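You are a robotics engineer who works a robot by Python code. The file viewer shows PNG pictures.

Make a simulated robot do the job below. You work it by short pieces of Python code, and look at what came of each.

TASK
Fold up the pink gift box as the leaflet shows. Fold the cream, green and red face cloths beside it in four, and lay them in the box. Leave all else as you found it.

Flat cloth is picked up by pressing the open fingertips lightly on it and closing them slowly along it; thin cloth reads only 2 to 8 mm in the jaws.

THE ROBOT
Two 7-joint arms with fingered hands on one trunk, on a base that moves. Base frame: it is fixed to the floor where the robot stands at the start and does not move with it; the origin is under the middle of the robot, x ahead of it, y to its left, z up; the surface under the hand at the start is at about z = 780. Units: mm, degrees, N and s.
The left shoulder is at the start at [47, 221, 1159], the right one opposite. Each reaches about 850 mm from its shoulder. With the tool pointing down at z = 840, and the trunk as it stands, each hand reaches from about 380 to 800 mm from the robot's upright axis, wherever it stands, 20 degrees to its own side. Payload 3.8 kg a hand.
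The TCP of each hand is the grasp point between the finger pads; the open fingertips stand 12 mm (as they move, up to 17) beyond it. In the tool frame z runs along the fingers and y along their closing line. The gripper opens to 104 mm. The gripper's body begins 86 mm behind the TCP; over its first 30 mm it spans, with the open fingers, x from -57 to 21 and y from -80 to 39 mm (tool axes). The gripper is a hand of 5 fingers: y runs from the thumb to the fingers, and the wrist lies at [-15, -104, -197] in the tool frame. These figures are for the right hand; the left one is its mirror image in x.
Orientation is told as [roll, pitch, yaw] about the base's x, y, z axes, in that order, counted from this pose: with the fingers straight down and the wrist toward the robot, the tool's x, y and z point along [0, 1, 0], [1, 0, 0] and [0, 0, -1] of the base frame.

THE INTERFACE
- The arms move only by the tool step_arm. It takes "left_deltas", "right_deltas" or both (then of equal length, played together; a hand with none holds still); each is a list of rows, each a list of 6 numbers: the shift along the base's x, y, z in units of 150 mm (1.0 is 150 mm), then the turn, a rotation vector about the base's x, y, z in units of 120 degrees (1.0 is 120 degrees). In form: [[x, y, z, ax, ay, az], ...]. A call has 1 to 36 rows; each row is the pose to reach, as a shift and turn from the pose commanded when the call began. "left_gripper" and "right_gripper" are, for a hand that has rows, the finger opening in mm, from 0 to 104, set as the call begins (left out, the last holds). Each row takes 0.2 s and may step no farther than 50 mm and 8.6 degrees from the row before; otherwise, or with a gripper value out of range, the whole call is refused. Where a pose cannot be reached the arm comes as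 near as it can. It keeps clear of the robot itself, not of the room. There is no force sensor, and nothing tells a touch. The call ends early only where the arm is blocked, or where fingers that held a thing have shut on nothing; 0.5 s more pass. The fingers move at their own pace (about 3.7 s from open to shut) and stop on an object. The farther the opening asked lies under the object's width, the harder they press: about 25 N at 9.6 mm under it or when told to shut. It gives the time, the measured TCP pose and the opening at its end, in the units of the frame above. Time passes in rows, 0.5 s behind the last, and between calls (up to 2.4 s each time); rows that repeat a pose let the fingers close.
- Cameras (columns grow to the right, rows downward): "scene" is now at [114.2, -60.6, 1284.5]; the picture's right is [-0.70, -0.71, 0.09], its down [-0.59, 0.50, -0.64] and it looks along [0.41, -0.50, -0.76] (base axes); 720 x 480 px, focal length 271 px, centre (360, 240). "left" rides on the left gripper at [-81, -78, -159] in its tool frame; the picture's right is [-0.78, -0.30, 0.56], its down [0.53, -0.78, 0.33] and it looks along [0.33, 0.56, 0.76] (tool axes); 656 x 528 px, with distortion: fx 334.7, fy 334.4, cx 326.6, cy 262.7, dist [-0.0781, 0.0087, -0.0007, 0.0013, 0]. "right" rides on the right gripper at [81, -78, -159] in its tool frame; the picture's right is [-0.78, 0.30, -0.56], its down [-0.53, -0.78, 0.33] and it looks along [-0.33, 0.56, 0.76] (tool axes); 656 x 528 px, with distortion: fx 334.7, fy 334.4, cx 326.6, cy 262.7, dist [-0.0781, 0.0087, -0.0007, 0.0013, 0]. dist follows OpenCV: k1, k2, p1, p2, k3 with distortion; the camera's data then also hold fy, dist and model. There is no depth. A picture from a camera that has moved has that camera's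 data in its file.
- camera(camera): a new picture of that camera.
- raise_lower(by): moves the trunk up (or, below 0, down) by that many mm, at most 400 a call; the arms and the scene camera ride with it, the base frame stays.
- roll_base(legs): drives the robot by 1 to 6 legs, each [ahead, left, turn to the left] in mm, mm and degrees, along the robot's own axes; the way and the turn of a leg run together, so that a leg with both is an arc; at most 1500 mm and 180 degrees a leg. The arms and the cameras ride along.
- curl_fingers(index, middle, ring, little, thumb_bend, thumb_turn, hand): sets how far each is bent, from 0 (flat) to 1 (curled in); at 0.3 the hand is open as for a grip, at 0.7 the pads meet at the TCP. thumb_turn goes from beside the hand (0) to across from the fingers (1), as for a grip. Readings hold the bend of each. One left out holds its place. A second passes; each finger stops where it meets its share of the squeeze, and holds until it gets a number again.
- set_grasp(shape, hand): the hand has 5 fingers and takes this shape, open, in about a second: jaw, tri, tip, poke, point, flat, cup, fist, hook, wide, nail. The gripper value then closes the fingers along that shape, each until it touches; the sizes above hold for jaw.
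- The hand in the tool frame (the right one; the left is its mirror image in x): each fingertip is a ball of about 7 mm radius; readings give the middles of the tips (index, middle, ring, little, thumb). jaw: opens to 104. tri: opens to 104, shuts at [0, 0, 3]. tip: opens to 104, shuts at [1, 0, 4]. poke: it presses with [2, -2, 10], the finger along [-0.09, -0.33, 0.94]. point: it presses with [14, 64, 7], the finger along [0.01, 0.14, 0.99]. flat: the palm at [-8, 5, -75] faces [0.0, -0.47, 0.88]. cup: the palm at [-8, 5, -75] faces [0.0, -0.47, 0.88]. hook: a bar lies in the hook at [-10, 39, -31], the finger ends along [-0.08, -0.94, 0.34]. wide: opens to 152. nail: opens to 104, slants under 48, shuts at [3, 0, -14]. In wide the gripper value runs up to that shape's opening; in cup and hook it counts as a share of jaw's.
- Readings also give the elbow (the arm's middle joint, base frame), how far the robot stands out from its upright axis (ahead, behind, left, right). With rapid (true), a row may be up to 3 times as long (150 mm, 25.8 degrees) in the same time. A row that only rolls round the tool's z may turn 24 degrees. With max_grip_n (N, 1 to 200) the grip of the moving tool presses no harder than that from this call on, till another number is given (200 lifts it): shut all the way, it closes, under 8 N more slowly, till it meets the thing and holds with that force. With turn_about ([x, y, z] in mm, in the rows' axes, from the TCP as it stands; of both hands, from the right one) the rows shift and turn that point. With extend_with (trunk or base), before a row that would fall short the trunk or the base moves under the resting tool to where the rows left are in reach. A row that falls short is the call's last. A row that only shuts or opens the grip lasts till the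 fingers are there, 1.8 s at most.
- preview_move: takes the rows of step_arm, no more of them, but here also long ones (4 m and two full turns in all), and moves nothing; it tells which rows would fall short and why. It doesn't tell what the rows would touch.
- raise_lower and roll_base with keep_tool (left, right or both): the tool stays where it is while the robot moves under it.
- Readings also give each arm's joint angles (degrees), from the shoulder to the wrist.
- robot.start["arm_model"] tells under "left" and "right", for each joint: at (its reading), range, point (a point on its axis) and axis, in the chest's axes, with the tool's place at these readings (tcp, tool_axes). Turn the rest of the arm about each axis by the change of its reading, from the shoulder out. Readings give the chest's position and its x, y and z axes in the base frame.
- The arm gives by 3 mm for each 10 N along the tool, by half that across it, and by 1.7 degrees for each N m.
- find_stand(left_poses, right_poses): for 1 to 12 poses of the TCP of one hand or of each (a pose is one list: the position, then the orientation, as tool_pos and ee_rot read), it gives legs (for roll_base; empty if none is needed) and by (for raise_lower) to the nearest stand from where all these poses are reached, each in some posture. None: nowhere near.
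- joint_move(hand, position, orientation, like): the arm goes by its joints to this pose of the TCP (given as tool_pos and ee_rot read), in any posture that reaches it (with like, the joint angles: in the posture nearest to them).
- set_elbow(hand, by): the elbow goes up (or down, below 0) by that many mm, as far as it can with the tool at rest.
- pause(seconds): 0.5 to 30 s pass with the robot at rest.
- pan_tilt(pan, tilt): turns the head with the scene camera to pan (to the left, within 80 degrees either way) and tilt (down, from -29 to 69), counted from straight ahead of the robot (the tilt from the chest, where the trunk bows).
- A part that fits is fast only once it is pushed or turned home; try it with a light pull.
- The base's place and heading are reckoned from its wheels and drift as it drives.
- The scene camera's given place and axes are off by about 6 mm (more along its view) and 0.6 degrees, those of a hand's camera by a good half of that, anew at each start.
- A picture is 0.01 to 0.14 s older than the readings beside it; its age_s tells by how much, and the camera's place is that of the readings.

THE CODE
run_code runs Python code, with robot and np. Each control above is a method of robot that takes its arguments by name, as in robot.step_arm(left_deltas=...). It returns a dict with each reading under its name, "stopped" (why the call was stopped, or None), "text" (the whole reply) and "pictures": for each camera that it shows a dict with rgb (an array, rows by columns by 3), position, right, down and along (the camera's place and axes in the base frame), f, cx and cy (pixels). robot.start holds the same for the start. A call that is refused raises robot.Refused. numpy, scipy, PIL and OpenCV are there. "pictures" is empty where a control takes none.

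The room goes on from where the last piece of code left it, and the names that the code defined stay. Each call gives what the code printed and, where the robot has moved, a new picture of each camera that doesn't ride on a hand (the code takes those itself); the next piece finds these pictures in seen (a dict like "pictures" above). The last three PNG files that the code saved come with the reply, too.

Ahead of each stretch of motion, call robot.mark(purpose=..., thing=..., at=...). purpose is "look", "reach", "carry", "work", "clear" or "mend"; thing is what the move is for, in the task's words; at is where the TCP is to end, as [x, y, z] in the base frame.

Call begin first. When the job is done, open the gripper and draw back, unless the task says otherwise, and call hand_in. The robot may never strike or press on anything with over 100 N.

Request:
begin()

```text
The code runs in /workdir/runs/start0.
time_s: 0.0
left_tool_pos: [488.2, -94.5, 1004.2]
left_ee_rot: [-0.3, -0.2, -0.1]
left_gripper_width: 103.7
left_shape: jaw
left_bend: [0.3, 0.3, 0.3, 0.3, 0.3, 0.97]
left_fingertips: [[-5.8, 58.6, 3.2], [11.3, 58.6, 3.8], [28.5, 59.7, 0.2], [43.6, 56.4, -19.2], [0.0, -58.6, 1.9]]
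left_joint angles: [90.9, 9.6, -77.2, 98.1, 47.7, -98.0, 80.4]
left_elbow: [338.1, 240.9, 1133.1]
right_tool_pos: [375.2, -485.9, 899.2]
right_ee_rot: [0.2, 0.1, 0.0]
right_gripper_width: 103.7
right_shape: jaw
right_bend: [0.3, 0.3, 0.3, 0.3, 0.3, 0.97]
right_fingertips: [[6.5, 58.0, 2.7], [-10.7, 59.1, 4.2], [-28.1, 59.6, 0.4], [-42.5, 57.7, -18.9], [0.0, -57.7, 1.5]]
right_joint angles: [3.8, 137.0, -46.3, 119.6, 53.7, 7.9, 67.3]
right_elbow: [79.0, -436.0, 1357.0]
trunk travel left (down, up): [-236.0, 220.0]
robot x, y, heading: [1.6, 0.3, -0.0]
stands out: [560.0, 320.0, 300.0, 550.0]
chest position: [7.2, 0.0, 1163.9]
chest axes: [[0.9918, 0.0, -0.1278], [0.0, 1.0, 0.0001], [0.1278, -0.0001, 0.9918]]
head pan, tilt: [-44.9, 44.8]
at 0 s; pictures: scene
```

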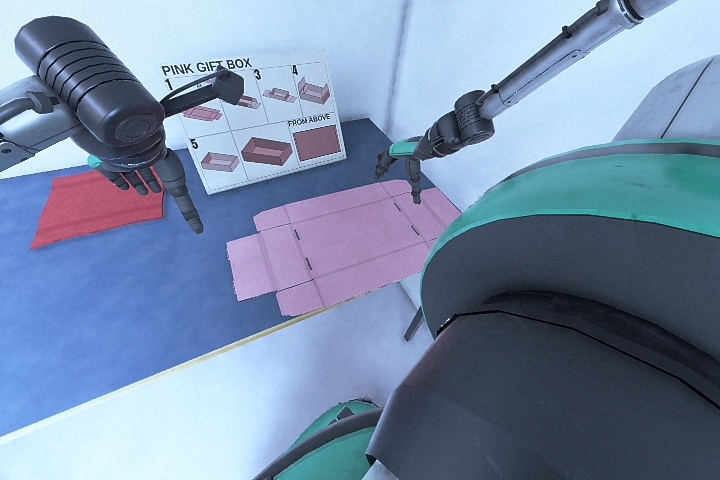

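```python
from PIL import Image
import json
print(robot.start.keys())
print(robot.start['arm_model'])
def save(p,name,scale=1,crop=None):
    im=Image.fromarray(p['rgb'])
    if crop: im=im.crop(crop)
    if scale!=1: im=im.resize((int(im.width*scale),int(im.height*scale)),Image.LANCZOS)
    im.save(name)
P={}
for c in ['scene','left','right']:
    r=robot.camera(camera=c); P[c]=r['pictures'][c]
    print({k:v for k,v in P[c].items() if k!='rgb'})
save(P['scene'],'s.png',4,(150,40,370,200))
save(P['left'],'l.png',1.5);save(P['right'],'r.png',1.5)
```

```text
dict_keys(['stopped', 'text', 'time_s', 'left_tool_pos', 'left_ee_rot', 'left_gripper_width', 'left_shape', 'left_bend', 'left_fingertips', 'left_joint angles', 'left_elbow', 'right_tool_pos', 'right_ee_rot', 'right_gripper_width', 'right_shape', 'right_bend', 'right_fingertips', 'right_joint angles', 'right_elbow', 'trunk travel left (down, up)', 'robot x, y, heading', 'stands out', 'chest position', 'chest axes', 'head pan, tilt', 'pictures', 'arm_model'])
{'left': {'at': [90.95, 9.56, -77.2, 98.09, 47.74, -97.95, 80.41], 'range': [[-66.0, 170.0], [-23.0, 147.0], [-147.0, 147.0], [2.0, 144.0], [-164.0, 164.0], [-115.0, 115.0], [-172.0, 172.0]], 'point': [[39.7, 152.2, 0.2], [39.7, 221.2, 0.2], [126.1, 235.8, 1.6], [332.3, 241.3, 11.7], [363.7, 139.8, 36.1], [367.7, -77.8, 85.2], [406.3, -78.1, 46.0]], 'axis': [[0.0, -1.0, 0.0001], [-0.0167, 0.0001, 0.9999], [-0.986, -0.166, -0.0165], [0.0531, -0.2186, -0.9744], [-0.0178, 0.9754, -0.2198], [-0.7032, -0.1685, -0.6908], [-0.7015, 0.006, 0.7126]], 'slides': [False, False, False, False, False, False, False], 'tcp': [497.1, -94.2, -96.6], 'tool_axes': [[0.0029, 1.0, -0.0056], [0.9913, -0.0021, 0.1314], [0.1313, -0.0059, -0.9913]]}, 'right': {'at': [3.82, 137.0, -46.27,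 119.56, 53.7, 7.88, 67.27], 'range': [[-66.0, 170.0], [-23.0, 147.0], [-147.0, 147.0], [2.0, 144.0], [-164.0, 164.0], [-115.0, 115.0], [-172.0, 172.0]], 'point': [[39.7, -151.9, 0.3], [39.7, -221.0, 0.3], [35.4, -280.7, 64.2], [46.8, -435.7, 200.2], [124.6, -473.9, 134.0], [270.2, -501.4, -32.7], [308.5, -501.3, -72.1]], 'axis': [[0.0, -1.0, 0.0001], [-0.9978, 0.0, -0.0669], [-0.0489, -0.6819, 0.7298], [0.6895, 0.5056, 0.5187], [0.6527, -0.1233, -0.7475], [0.6612, -0.3889, 0.6415], [0.6973, 0.0031, -0.7168]], 'slides': [False, False, False, False, False, False, False], 'tcp': [398.5, -485.7, -215.2], 'tool_axes': [[-0.0003, 1.0, 0.0041], [0.9921, -0.0002, 0.1255], [0.1255, 0.0041, -0.9921]]}}
{'position': array([ 114.2,  -60.6, 1284.5]), 'right': array([-0.7001, -0.7083,  0.0901]), 'down': array([-0.5857,  0.4975, -0.6399]), 'along': array([ 0.4084, -0.5008, -0.7632]), 'f': 271.0, 'cx': 360.0, 'cy': 240.0, 'age_s': 0.085}
{'position': array([ 409.1, -174.7, 1162.8]), 'right': array([-0.296 , -0.7787, -0.5531]), 'down': array([-0.774 ,  0.5349, -0.3389]), 'along': array([ 0.5597,  0.3278, -0.7611]), 'f': 334.7, 'cx': 326.6, 'cy': 262.7, 'fy': 334.4, 'dist': array([-0.0781,  0.0087, -0.0007,  0.0013,  0.    ]), 'model': 'radial', 'age_s': 0.094}
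{'position': array([ 298.1, -405. , 1057.7]), 'right': array([ 0.2965, -0.7785,  0.5532]), 'down': array([-0.778 , -0.5328, -0.3328]), 'along': array([ 0.5539, -0.3317, -0.7637]), 'f': 334.7, 'cx': 326.6, 'cy': 262.7, 'fy': 334.4, 'dist': array([-0.0781,  0.0087, -0.0007,  0.0013,  0.    ]), 'model': 'radial', 'age_s': 0.093}
at 0 s; pictures: s.png, l.png, r.png
```

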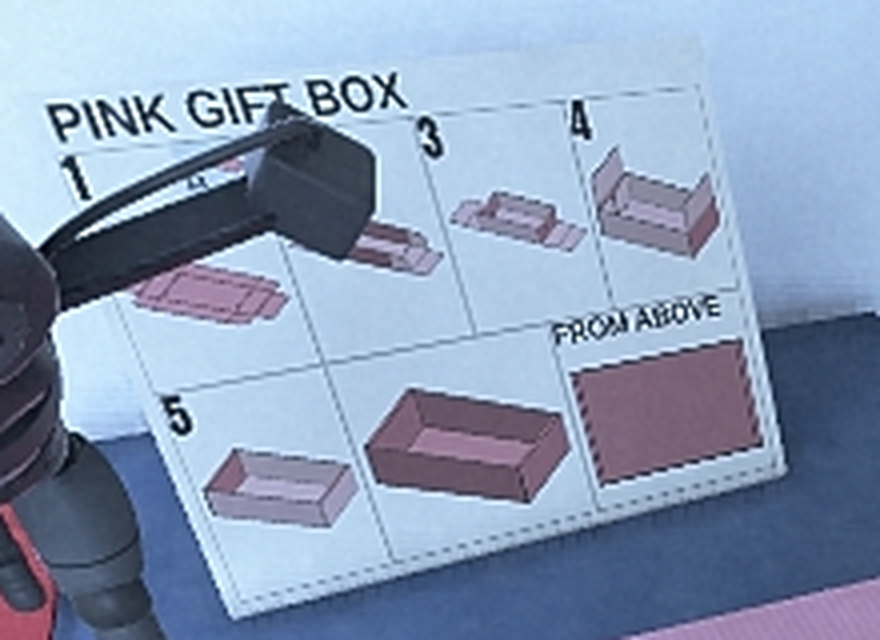

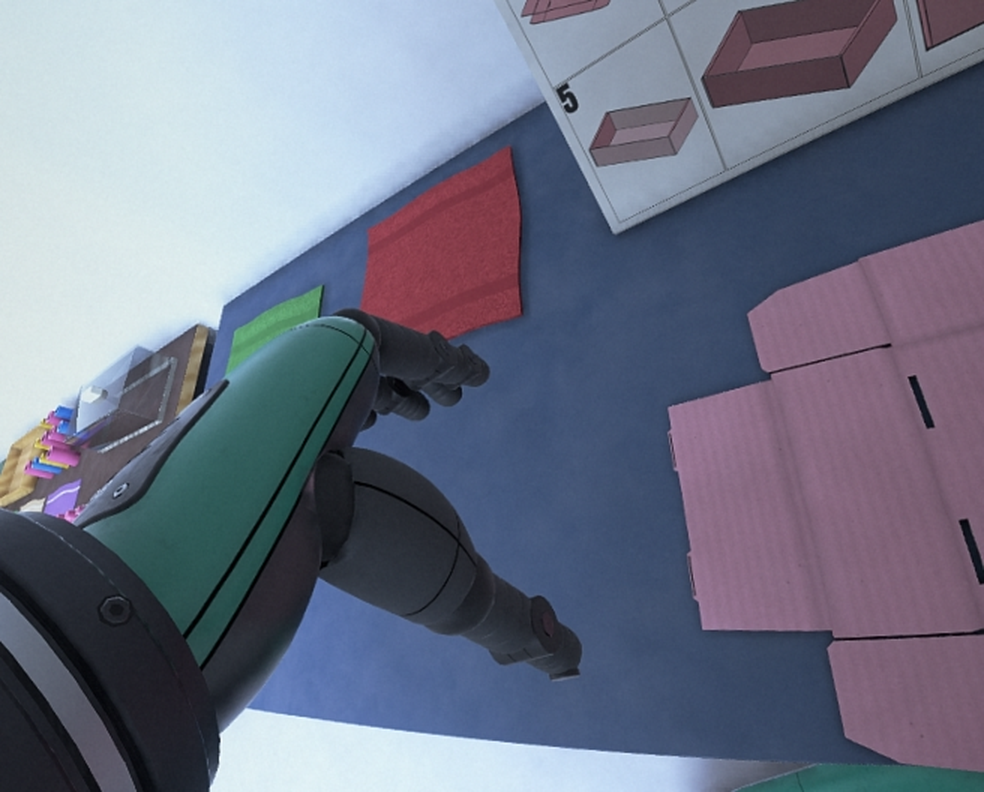

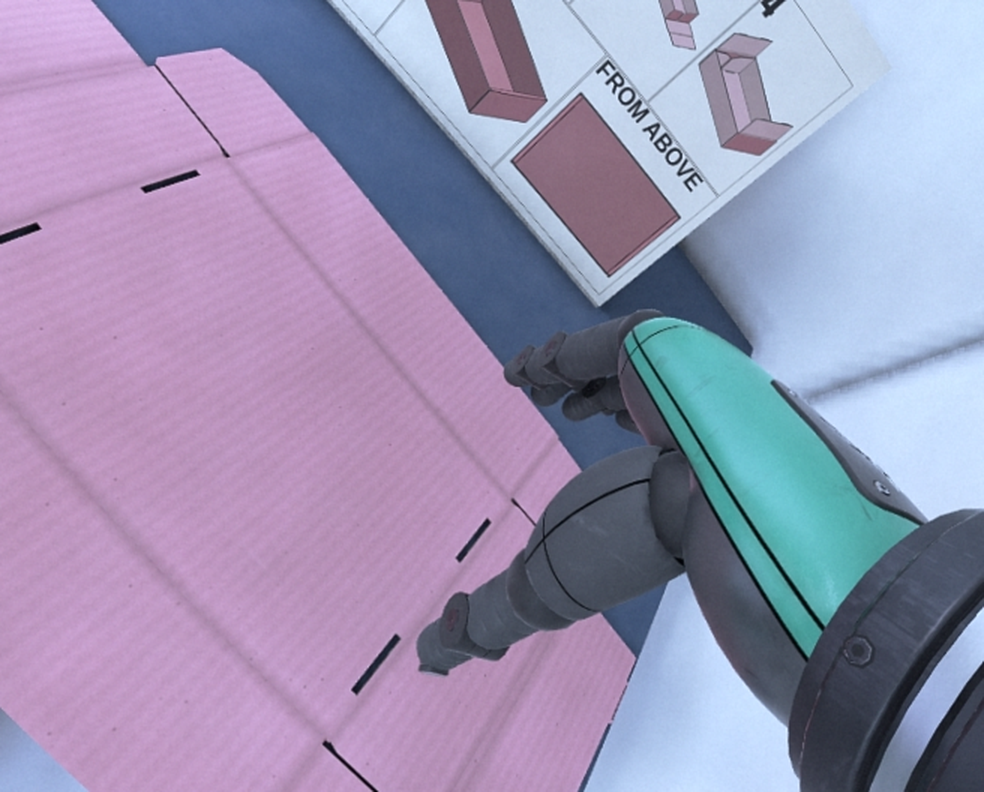

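```python
import cv2
from scipy.spatial.transform import Rotation as Rot
np.set_printoptions(precision=1,suppress=True,linewidth=160)
def Kd(p):
    K=np.array([[p['f'],0,p['cx']],[0,p.get('fy',p['f']),p['cy']],[0,0,1.]])
    return K,np.array(p.get('dist',np.zeros(5)),float)
def Rc(p): return np.array([p['right'],p['down'],p['along']],float)
def ray(p,u,v):
    K,d=Kd(p)
    x=cv2.undistortPointsIter(np.array([[[u,v]]],float),K,d,None,None,(3,100,1e-9))[0,0]
    r=Rc(p).T@np.array([x[0],x[1],1.]); return r/np.linalg.norm(r)
def onz(p,u,v,z=780):
    r=ray(p,u,v);o=np.array(p['position']);return o+r*(z-o[2])/r[2]
def proj(p,X):
    X=np.atleast_2d(np.array(X,float));K,d=Kd(p)
    c=(X-np.array(p['position']))@Rc(p).T
    x=c[:,0]/c[:,2];y=c[:,1]/c[:,2];r2=x*x+y*y
    k=1+d[0]*r2+d[1]*r2*r2+d[4]*r2**3
    xd=x*k+2*d[2]*x*y+d[3]*(r2+2*x*x);yd=y*k+d[2]*(r2+2*y*y)+2*d[3]*x*y
    out=np.stack([K[0,0]*xd+K[0,2],K[1,1]*yd+K[1,2]],1)
    out[(c[:,2]<=0)|(r2>4)]=-1e4
    return out
def tri(obs):
    A=np.zeros((3,3));b=np.zeros(3)
    for p,u,v in obs:
        r=ray(p,u,v);M=np.eye(3)-np.outer(r,r);A+=M;b+=M@np.array(p['position'])
    X=np.linalg.solve(A,b)
    return X,[float(np.linalg.norm(np.cross(X-np.array(p['position']),ray(p,u,v)))) for p,u,v in obs]
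def top(p,name,x0,x1,y0,y1,z=780,s=1.5,grid=50):
    # up = +x, left=+y
    H=int((x1-x0)*s);W=int((y1-y0)*s)
    yy,xx=np.meshgrid(y1-np.arange(W)/s,x1-np.arange(H)/s)
    uv=proj(p,np.stack([xx.ravel(),yy.ravel(),np.full(xx.size,z)],1)).astype(np.float32).reshape(H,W,2)
    im=cv2.remap(p['rgb'],uv[...,0],uv[...,1],cv2.INTER_CUBIC)
    if grid:
        ov=im.copy()
        for x in range(int(np.ceil(x0/grid))*grid,int(x1)+1,grid):
            v=int((x1-x)*s);cv2.line(ov,(0,v),(W,v),(255,255,0),1)
        for y in range(int(np.ceil(y0/grid))*grid,int(y1)+1,grid):
            u=int((y1-y)*s);cv2.line(ov,(u,0),(u,H),(255,255,0),1)
        im=cv2.addWeighted(im,0.75,ov,0.25,0)
        for x in range(int(np.ceil(x0/grid))*grid,int(x1)+1,grid):
            cv2.putText(im,str(x),(2,int((x1-x)*s)-2),0,0.4,(255,255,0),1)
        for y in range(int(np.ceil(y0/grid))*grid,int(y1)+1,grid):
            cv2.putText(im,str(y),(int((y1-y)*s)+2,10),0,0.4,(255,255,0),1)
    if name: Image.fromarray(im).save(name)
    return im
P0=P
for c in P: top(P[c],c+'.png',150,850,-750,250,s=1.2)
```

```text
at 0 s; pictures: scene.png, left.png, right.png
```

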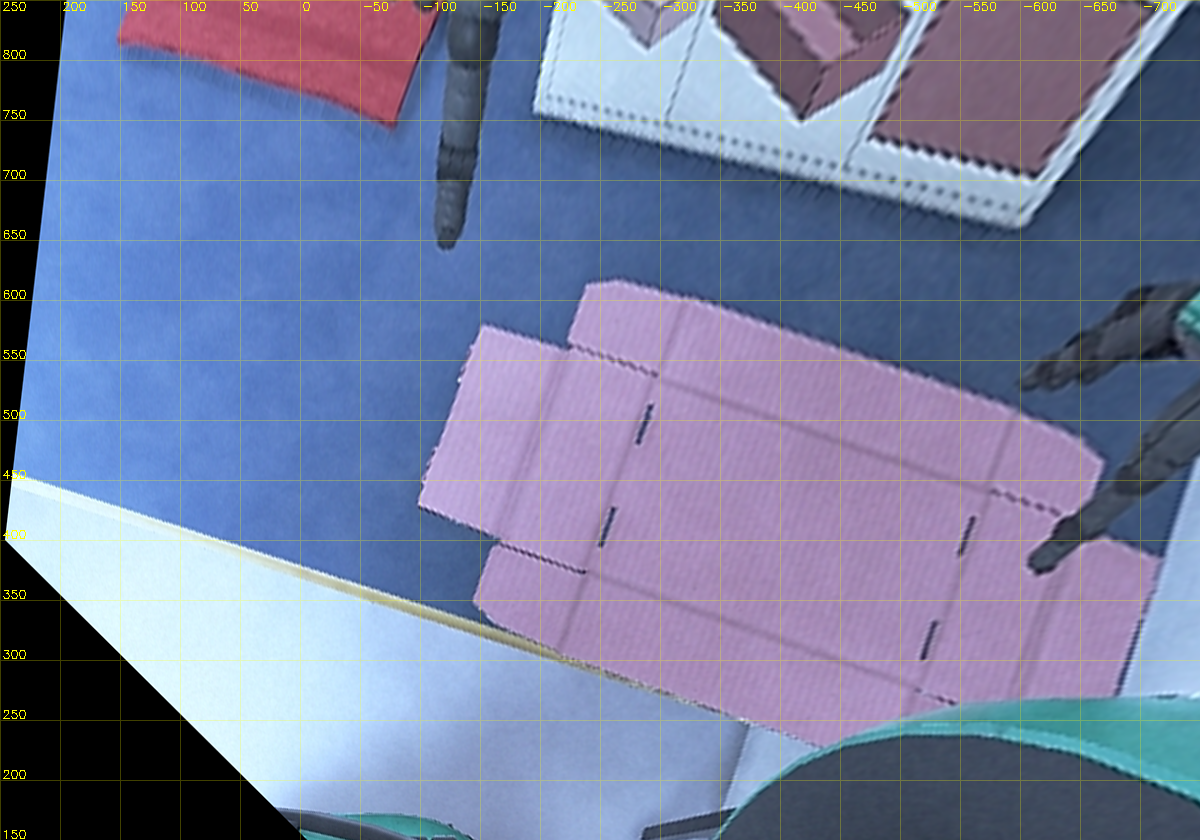

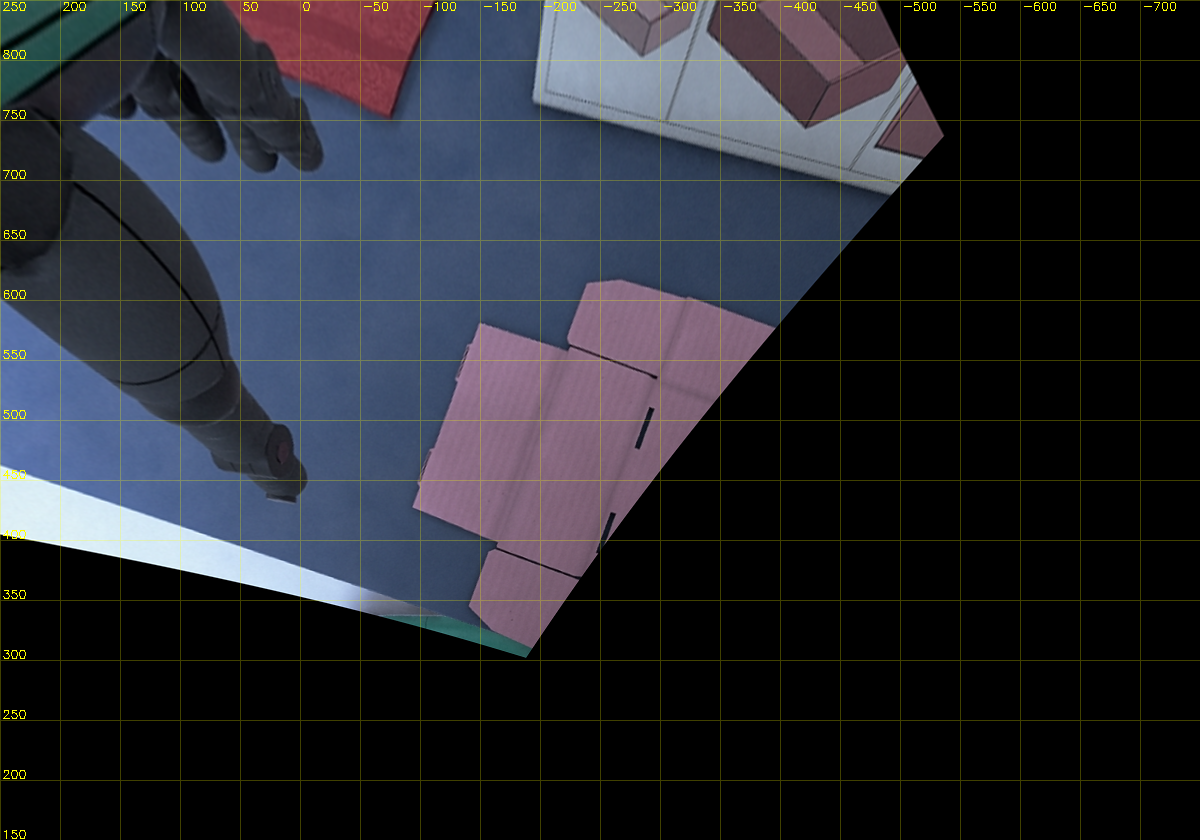

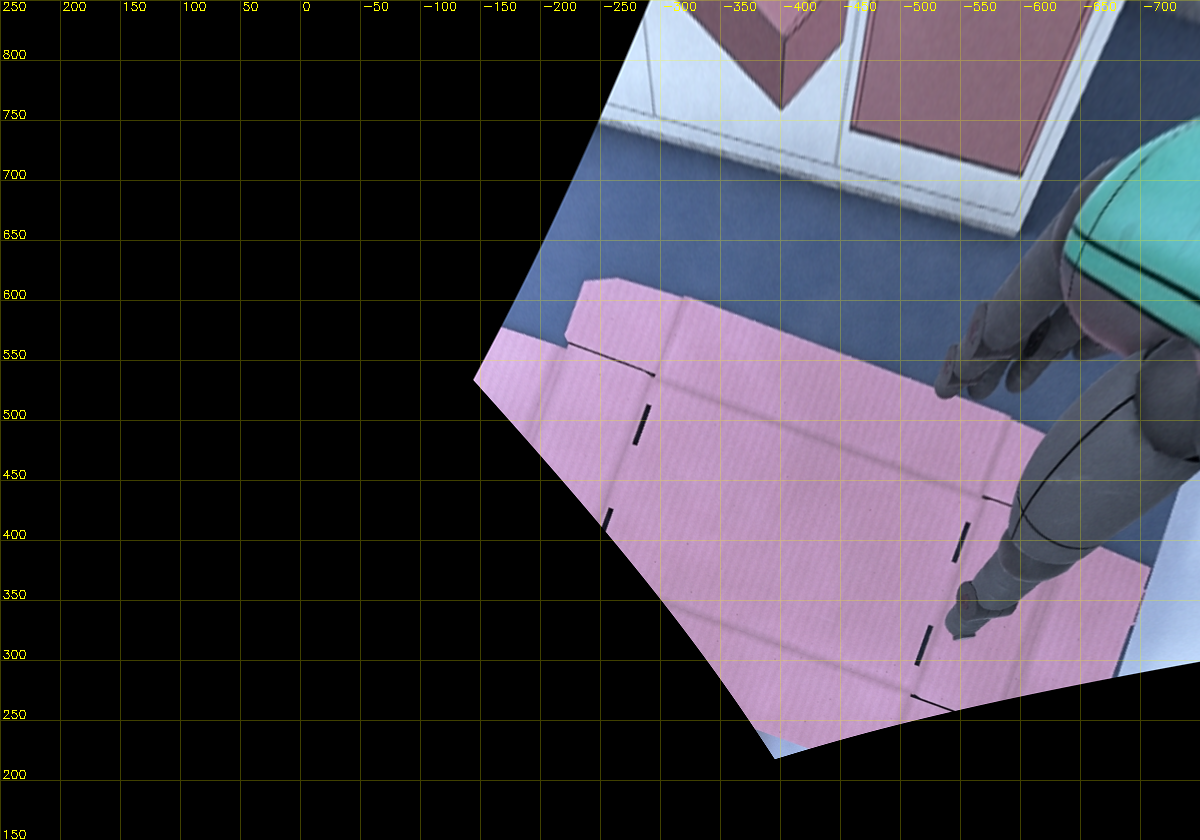

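```python
robot.mark(purpose='look',thing='face cloths',at=[488,-94,1004])
r=robot.pan_tilt(pan=15,tilt=35)
print(r['text'])
p=robot.camera(camera='scene')['pictures']['scene'];S1=p
save(p,'s.png',2)
top(p,'t.png',200,1300,-500,1100,s=0.8,grid=100)
```

```text
time_s: 1.7
left_tool_pos: [488.2, -94.5, 1004.3]
left_ee_rot: [-0.3, -0.2, -0.1]
left_gripper_width: 103.7
left_shape: jaw
left_bend: [0.3, 0.3, 0.3, 0.3, 0.3, 0.97]
left_fingertips: [[-5.8, 58.6, 3.2], [11.3, 58.6, 3.8], [28.5, 59.7, 0.2], [43.6, 56.4, -19.2], [0.0, -58.6, 1.9]]
left_joint angles: [90.9, 9.6, -77.2, 98.1, 47.7, -97.9, 80.4]
left_elbow: [338.1, 240.9, 1133.1]
right_tool_pos: [375.2, -485.9, 899.2]
right_ee_rot: [0.2, 0.1, 0.0]
right_gripper_width: 103.7
right_shape: jaw
right_bend: [0.3, 0.3, 0.3, 0.3, 0.3, 0.97]
right_fingertips: [[6.5, 58.0, 2.7], [-10.7, 59.1, 4.2], [-28.1, 59.6, 0.4], [-42.5, 57.7, -18.9], [0.0, -57.7, 1.5]]
right_joint angles: [3.8, 137.0, -46.3, 119.6, 53.7, 7.9, 67.3]
right_elbow: [79.0, -436.0, 1357.0]
trunk travel left (down, up): [-236.0, 220.0]
robot x, y, heading: [1.6, 0.3, -0.0]
stands out: [560.0, 320.0, 300.0, 550.0]
chest position: [7.1, -0.1, 1163.9]
chest axes: [[0.9918, 0.0, -0.1278], [0.0, 1.0, 0.0001], [0.1278, -0.0001, 0.9918]]
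head pan, tilt: [14.9, 35.1]
at 2 s; pictures: scene, s.png, t.png
```

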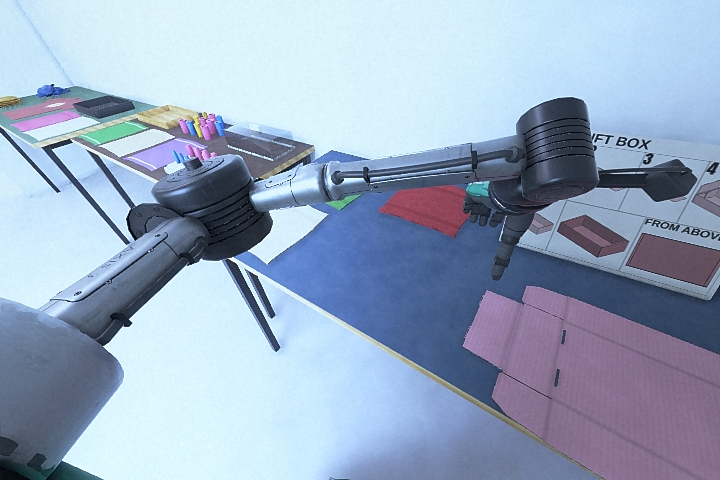

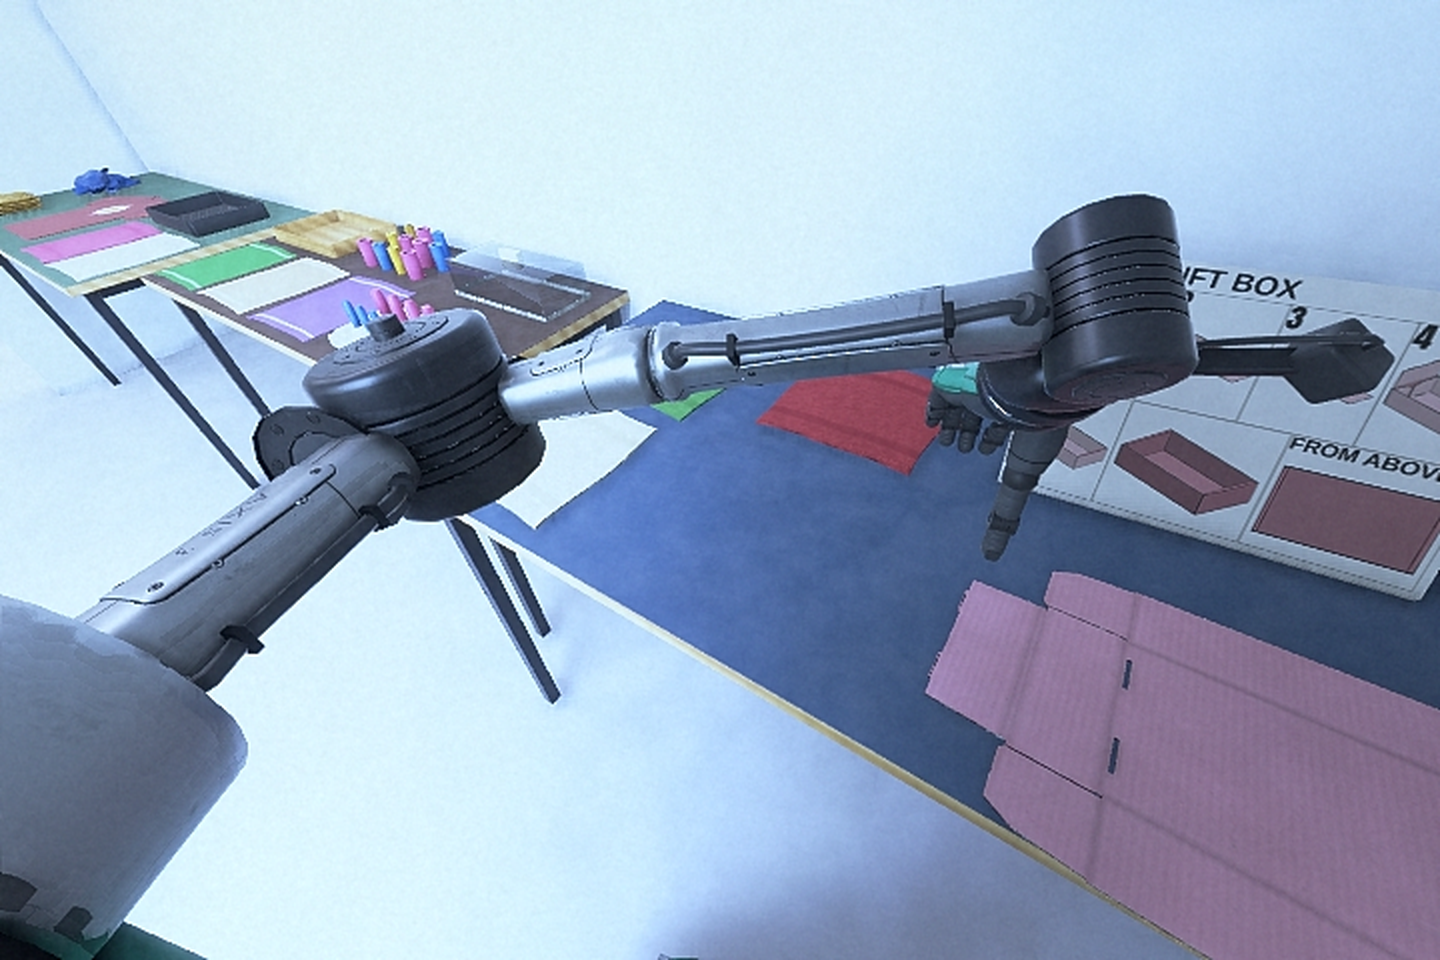

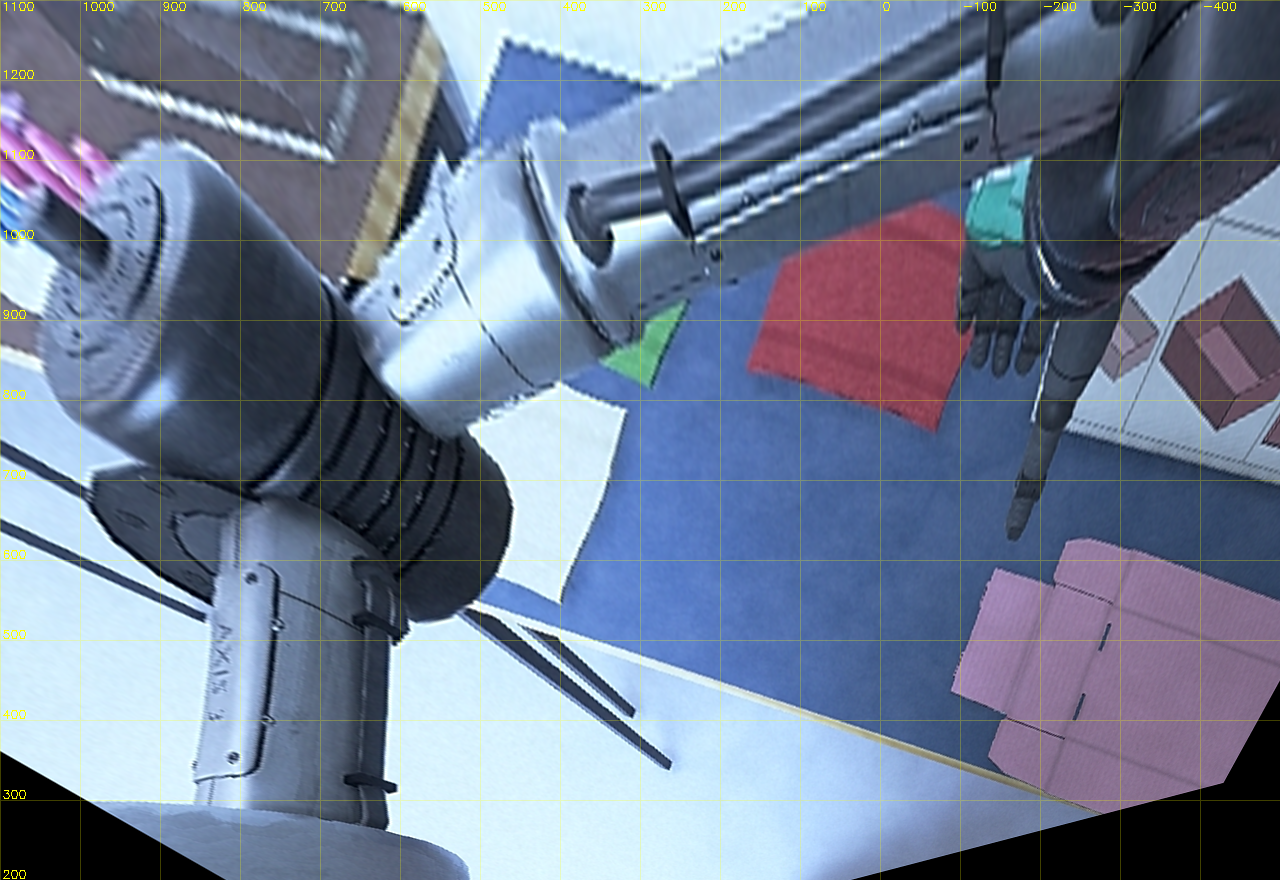

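```python
R=P0['right'];L=P0['left'];S=P0['scene']
for uv in [(780/1.5,392/1.5),(984/1.5,343/1.5)]:
    print('floor line',onz(R,*uv,z=0))
print('corner', ray(S,408,10),ray(S,392,120))
print('table corner',onz(S,369,118),onz(R,752/1.5,347/1.5))
print('leg',onz(S,406,340,0))
save(S,'s.png',3,(340,0,720,360))
save(R,'r.png',4,(400,0,600,130))
save(L,'l.png',4,(330,0,656,160))
```

```text
floor line [ 2079.7 -2327.6     0. ]
floor line [ 7514.1 -8730.9     0. ]
corner [ 0.6 -0.8 -0.2] [ 0.5 -0.7 -0.4]
table corner [ 807.5 -860.2  780. ] [ 797.4 -846.7  780. ]
leg [ 210.1 -631.6    0. ]
at 2 s; pictures: s.png, r.png, l.png
```

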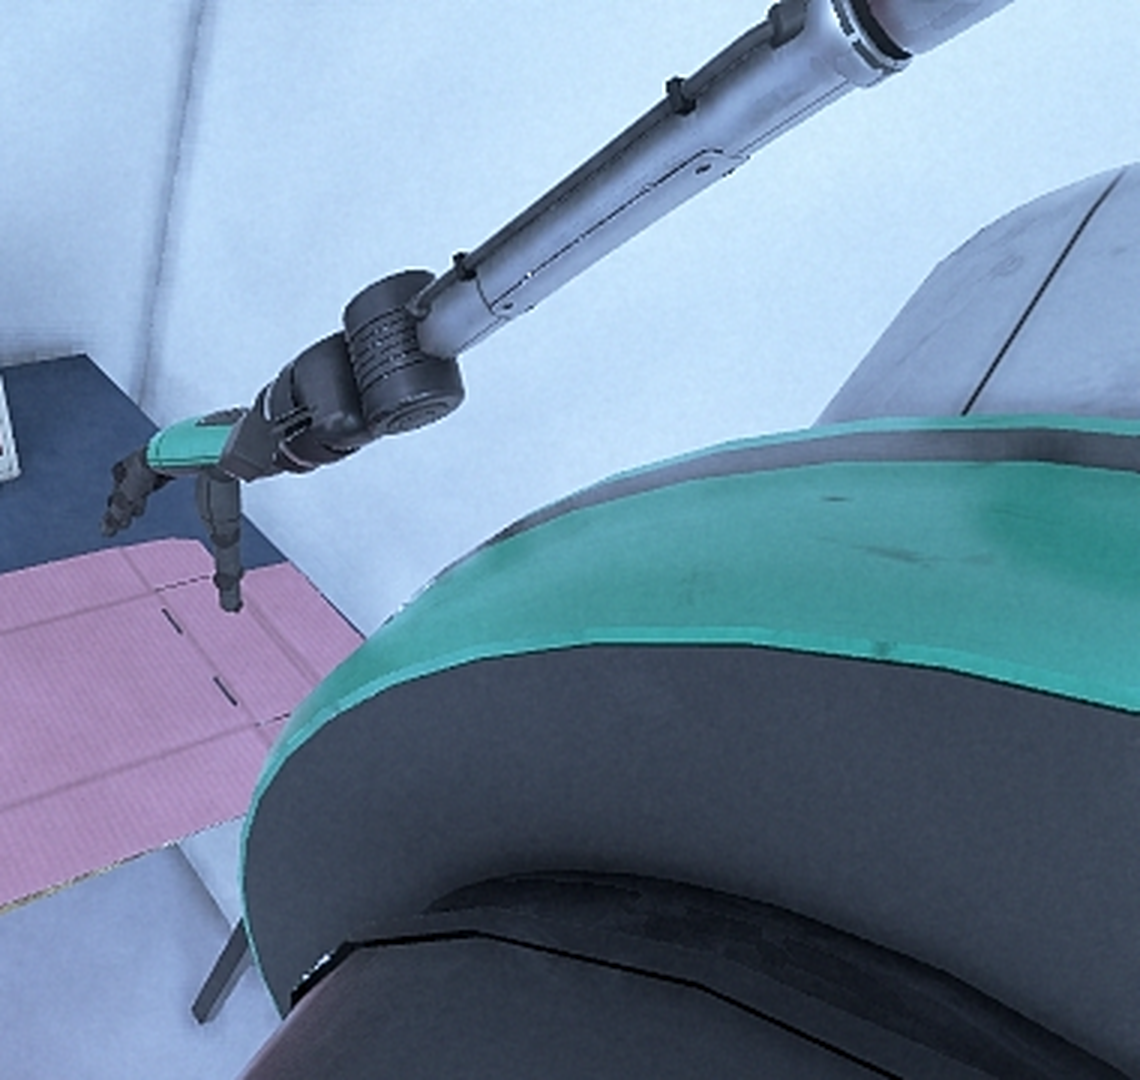

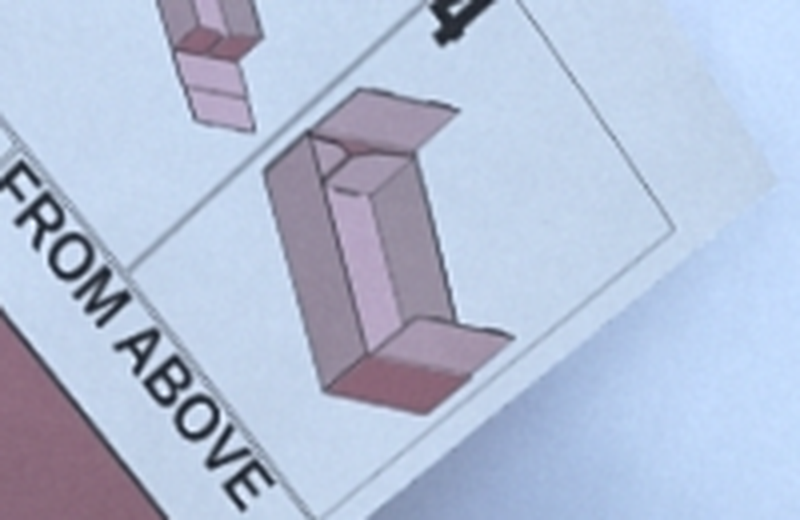

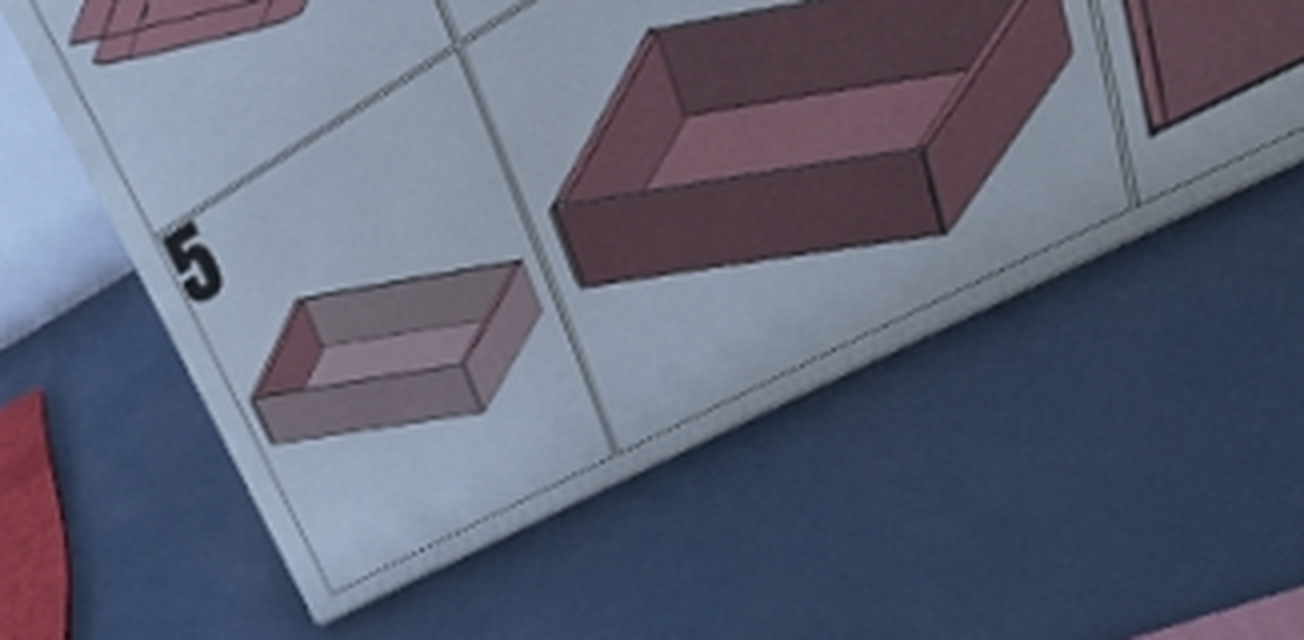

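```python
for uv in [(340+180/3,845/3),(340+240/3,925/3)]:
    print('floor line',onz(S,*uv,z=0))
print(ray(S,340+200/3,10/3)*100,ray(S,340+140/3,400/3)*100)
print(ray(R,780/1.5,392/1.5)*100,ray(R,984/1.5,343/1.5)*100)
a=ray(S,340+170/3,200/3)[:2];b=ray(R,880/1.5,368/1.5)[:2]
t=np.linalg.solve(np.array([a,-b]).T,R['position'][:2]-S['position'][:2]);print('corner',S['position'][:2]+t[0]*a)
top(S,'a.png',200,650,-750,-50,s=2,grid=0)
top(R,'b.png',200,650,-750,-50,s=2,grid=0)
top(L,'c.png',200,650,-750,-50,s=2,grid=0)
```

```text
floor line [ 439.8 -861.4    0. ]
floor line [ 264.3 -816.3    0. ]
[ 59.7 -79.  -14.1] [ 52.8 -71.  -46.6]
[ 63.  -68.  -37.4] [ 65.2 -75.2  -9.6]
corner [ 772.7 -935.8]
at 2 s; pictures: a.png, b.png, c.png
```

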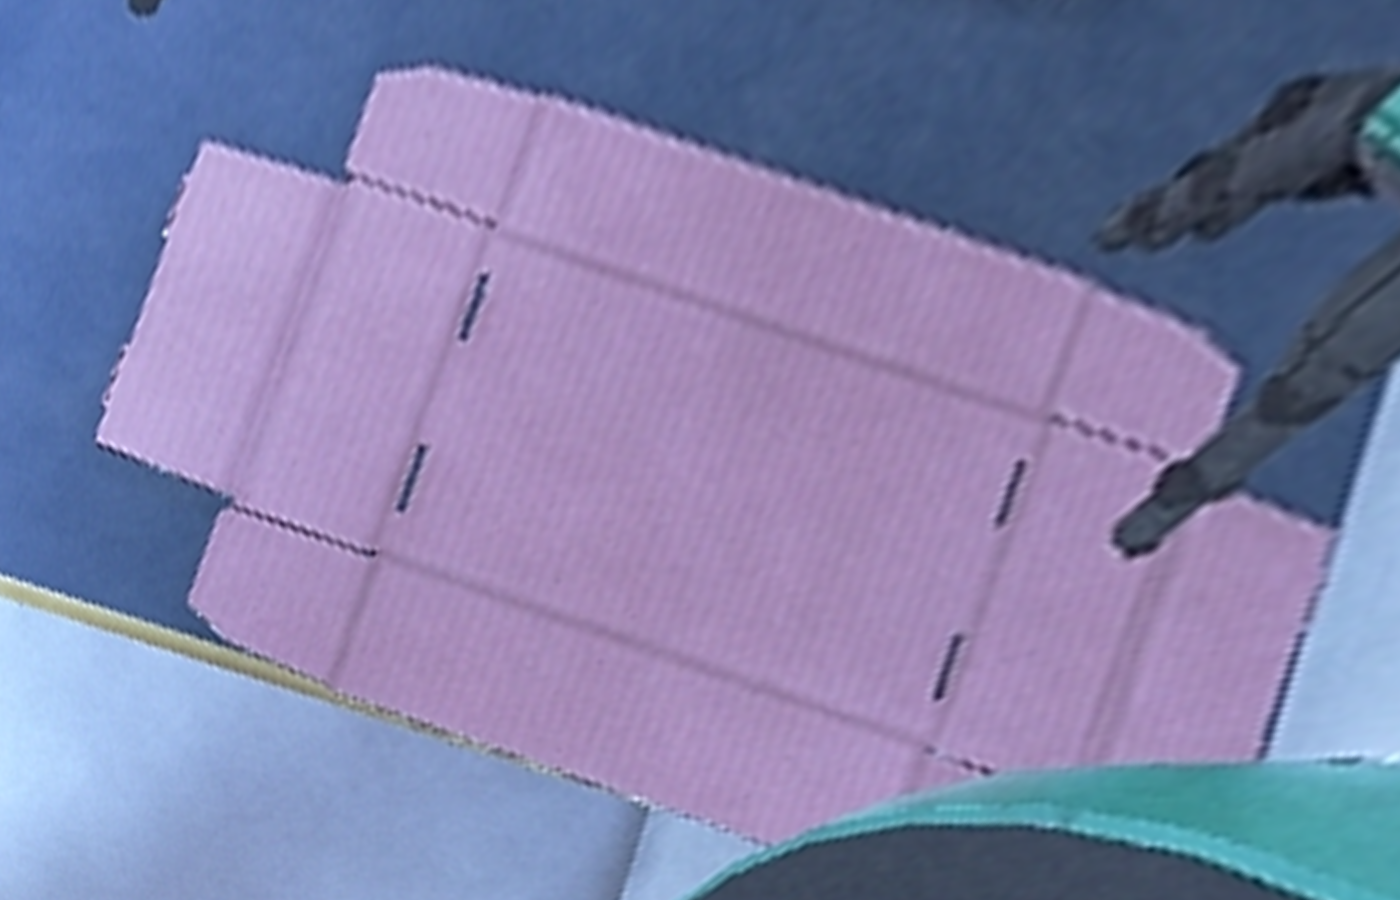

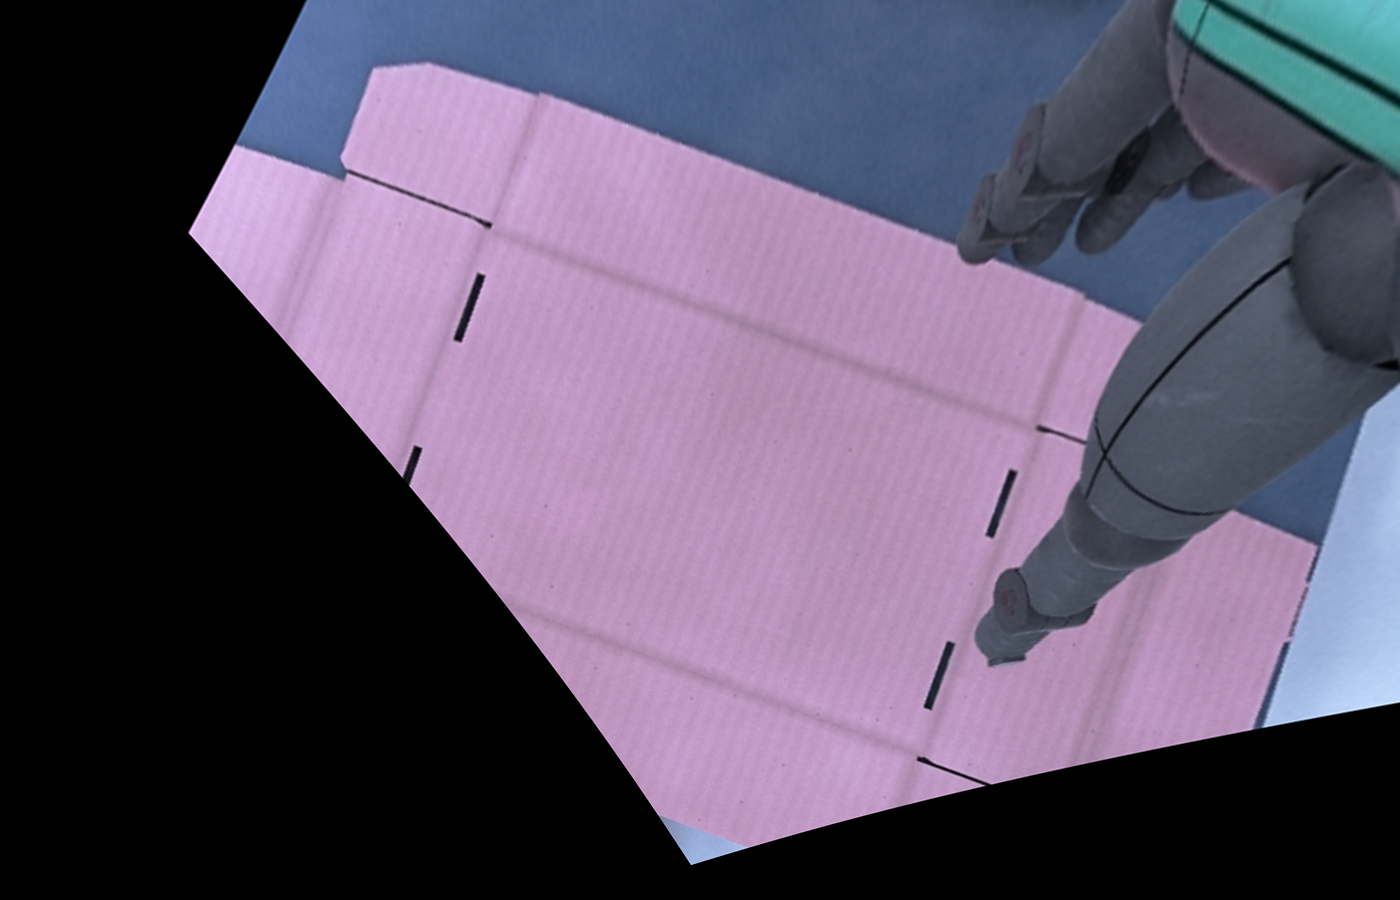

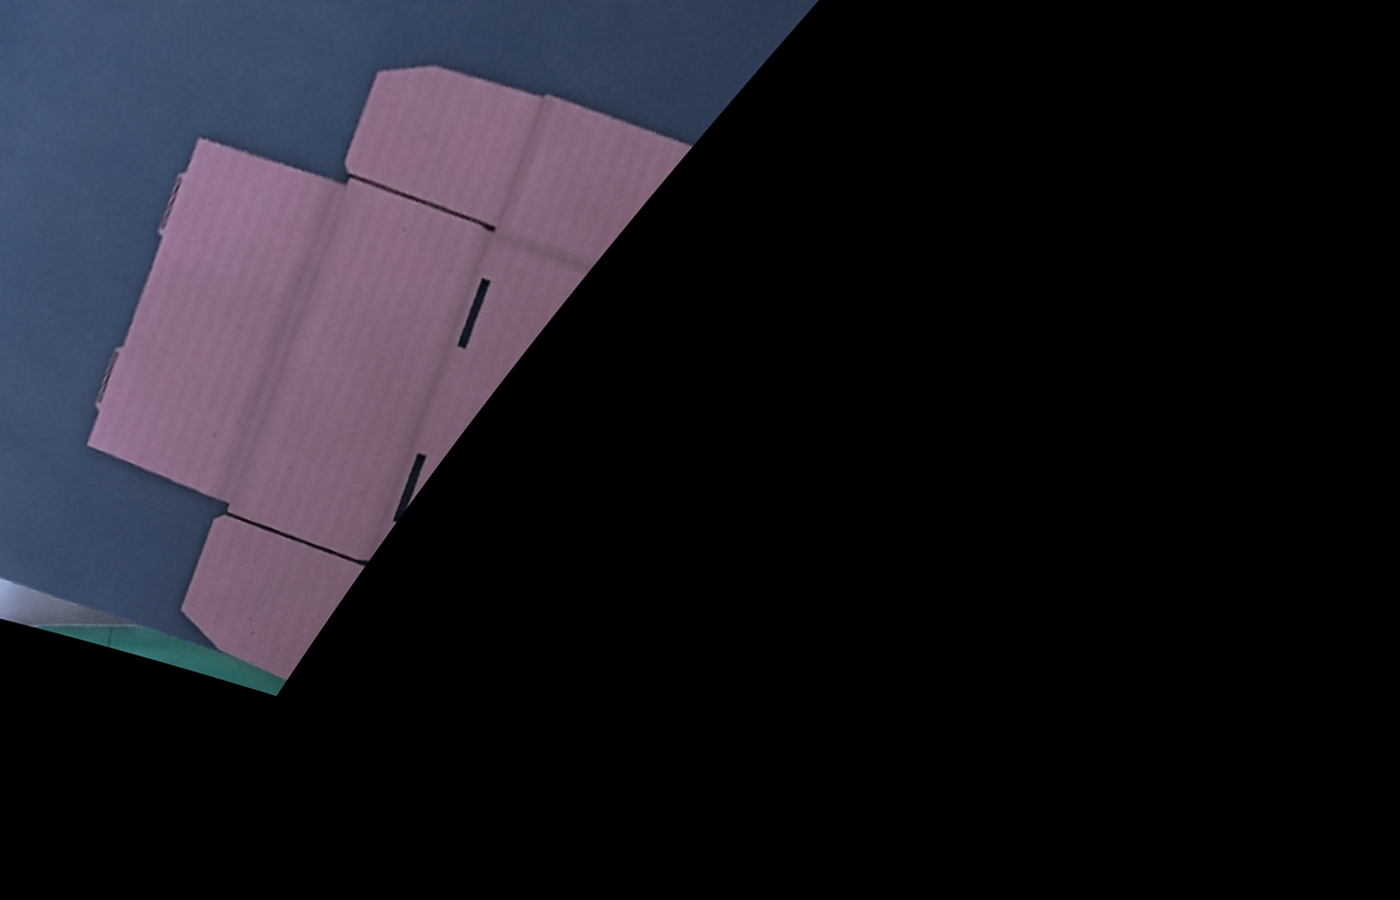

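```python
save(R,'r.png',6,(260,340,420,470))
save(R,'r2.png',6,(320,190,480,310))
save(L,'l.png',6,(260,360,420,470))
```

```text
at 2 s; pictures: r.png, r2.png, l.png
```

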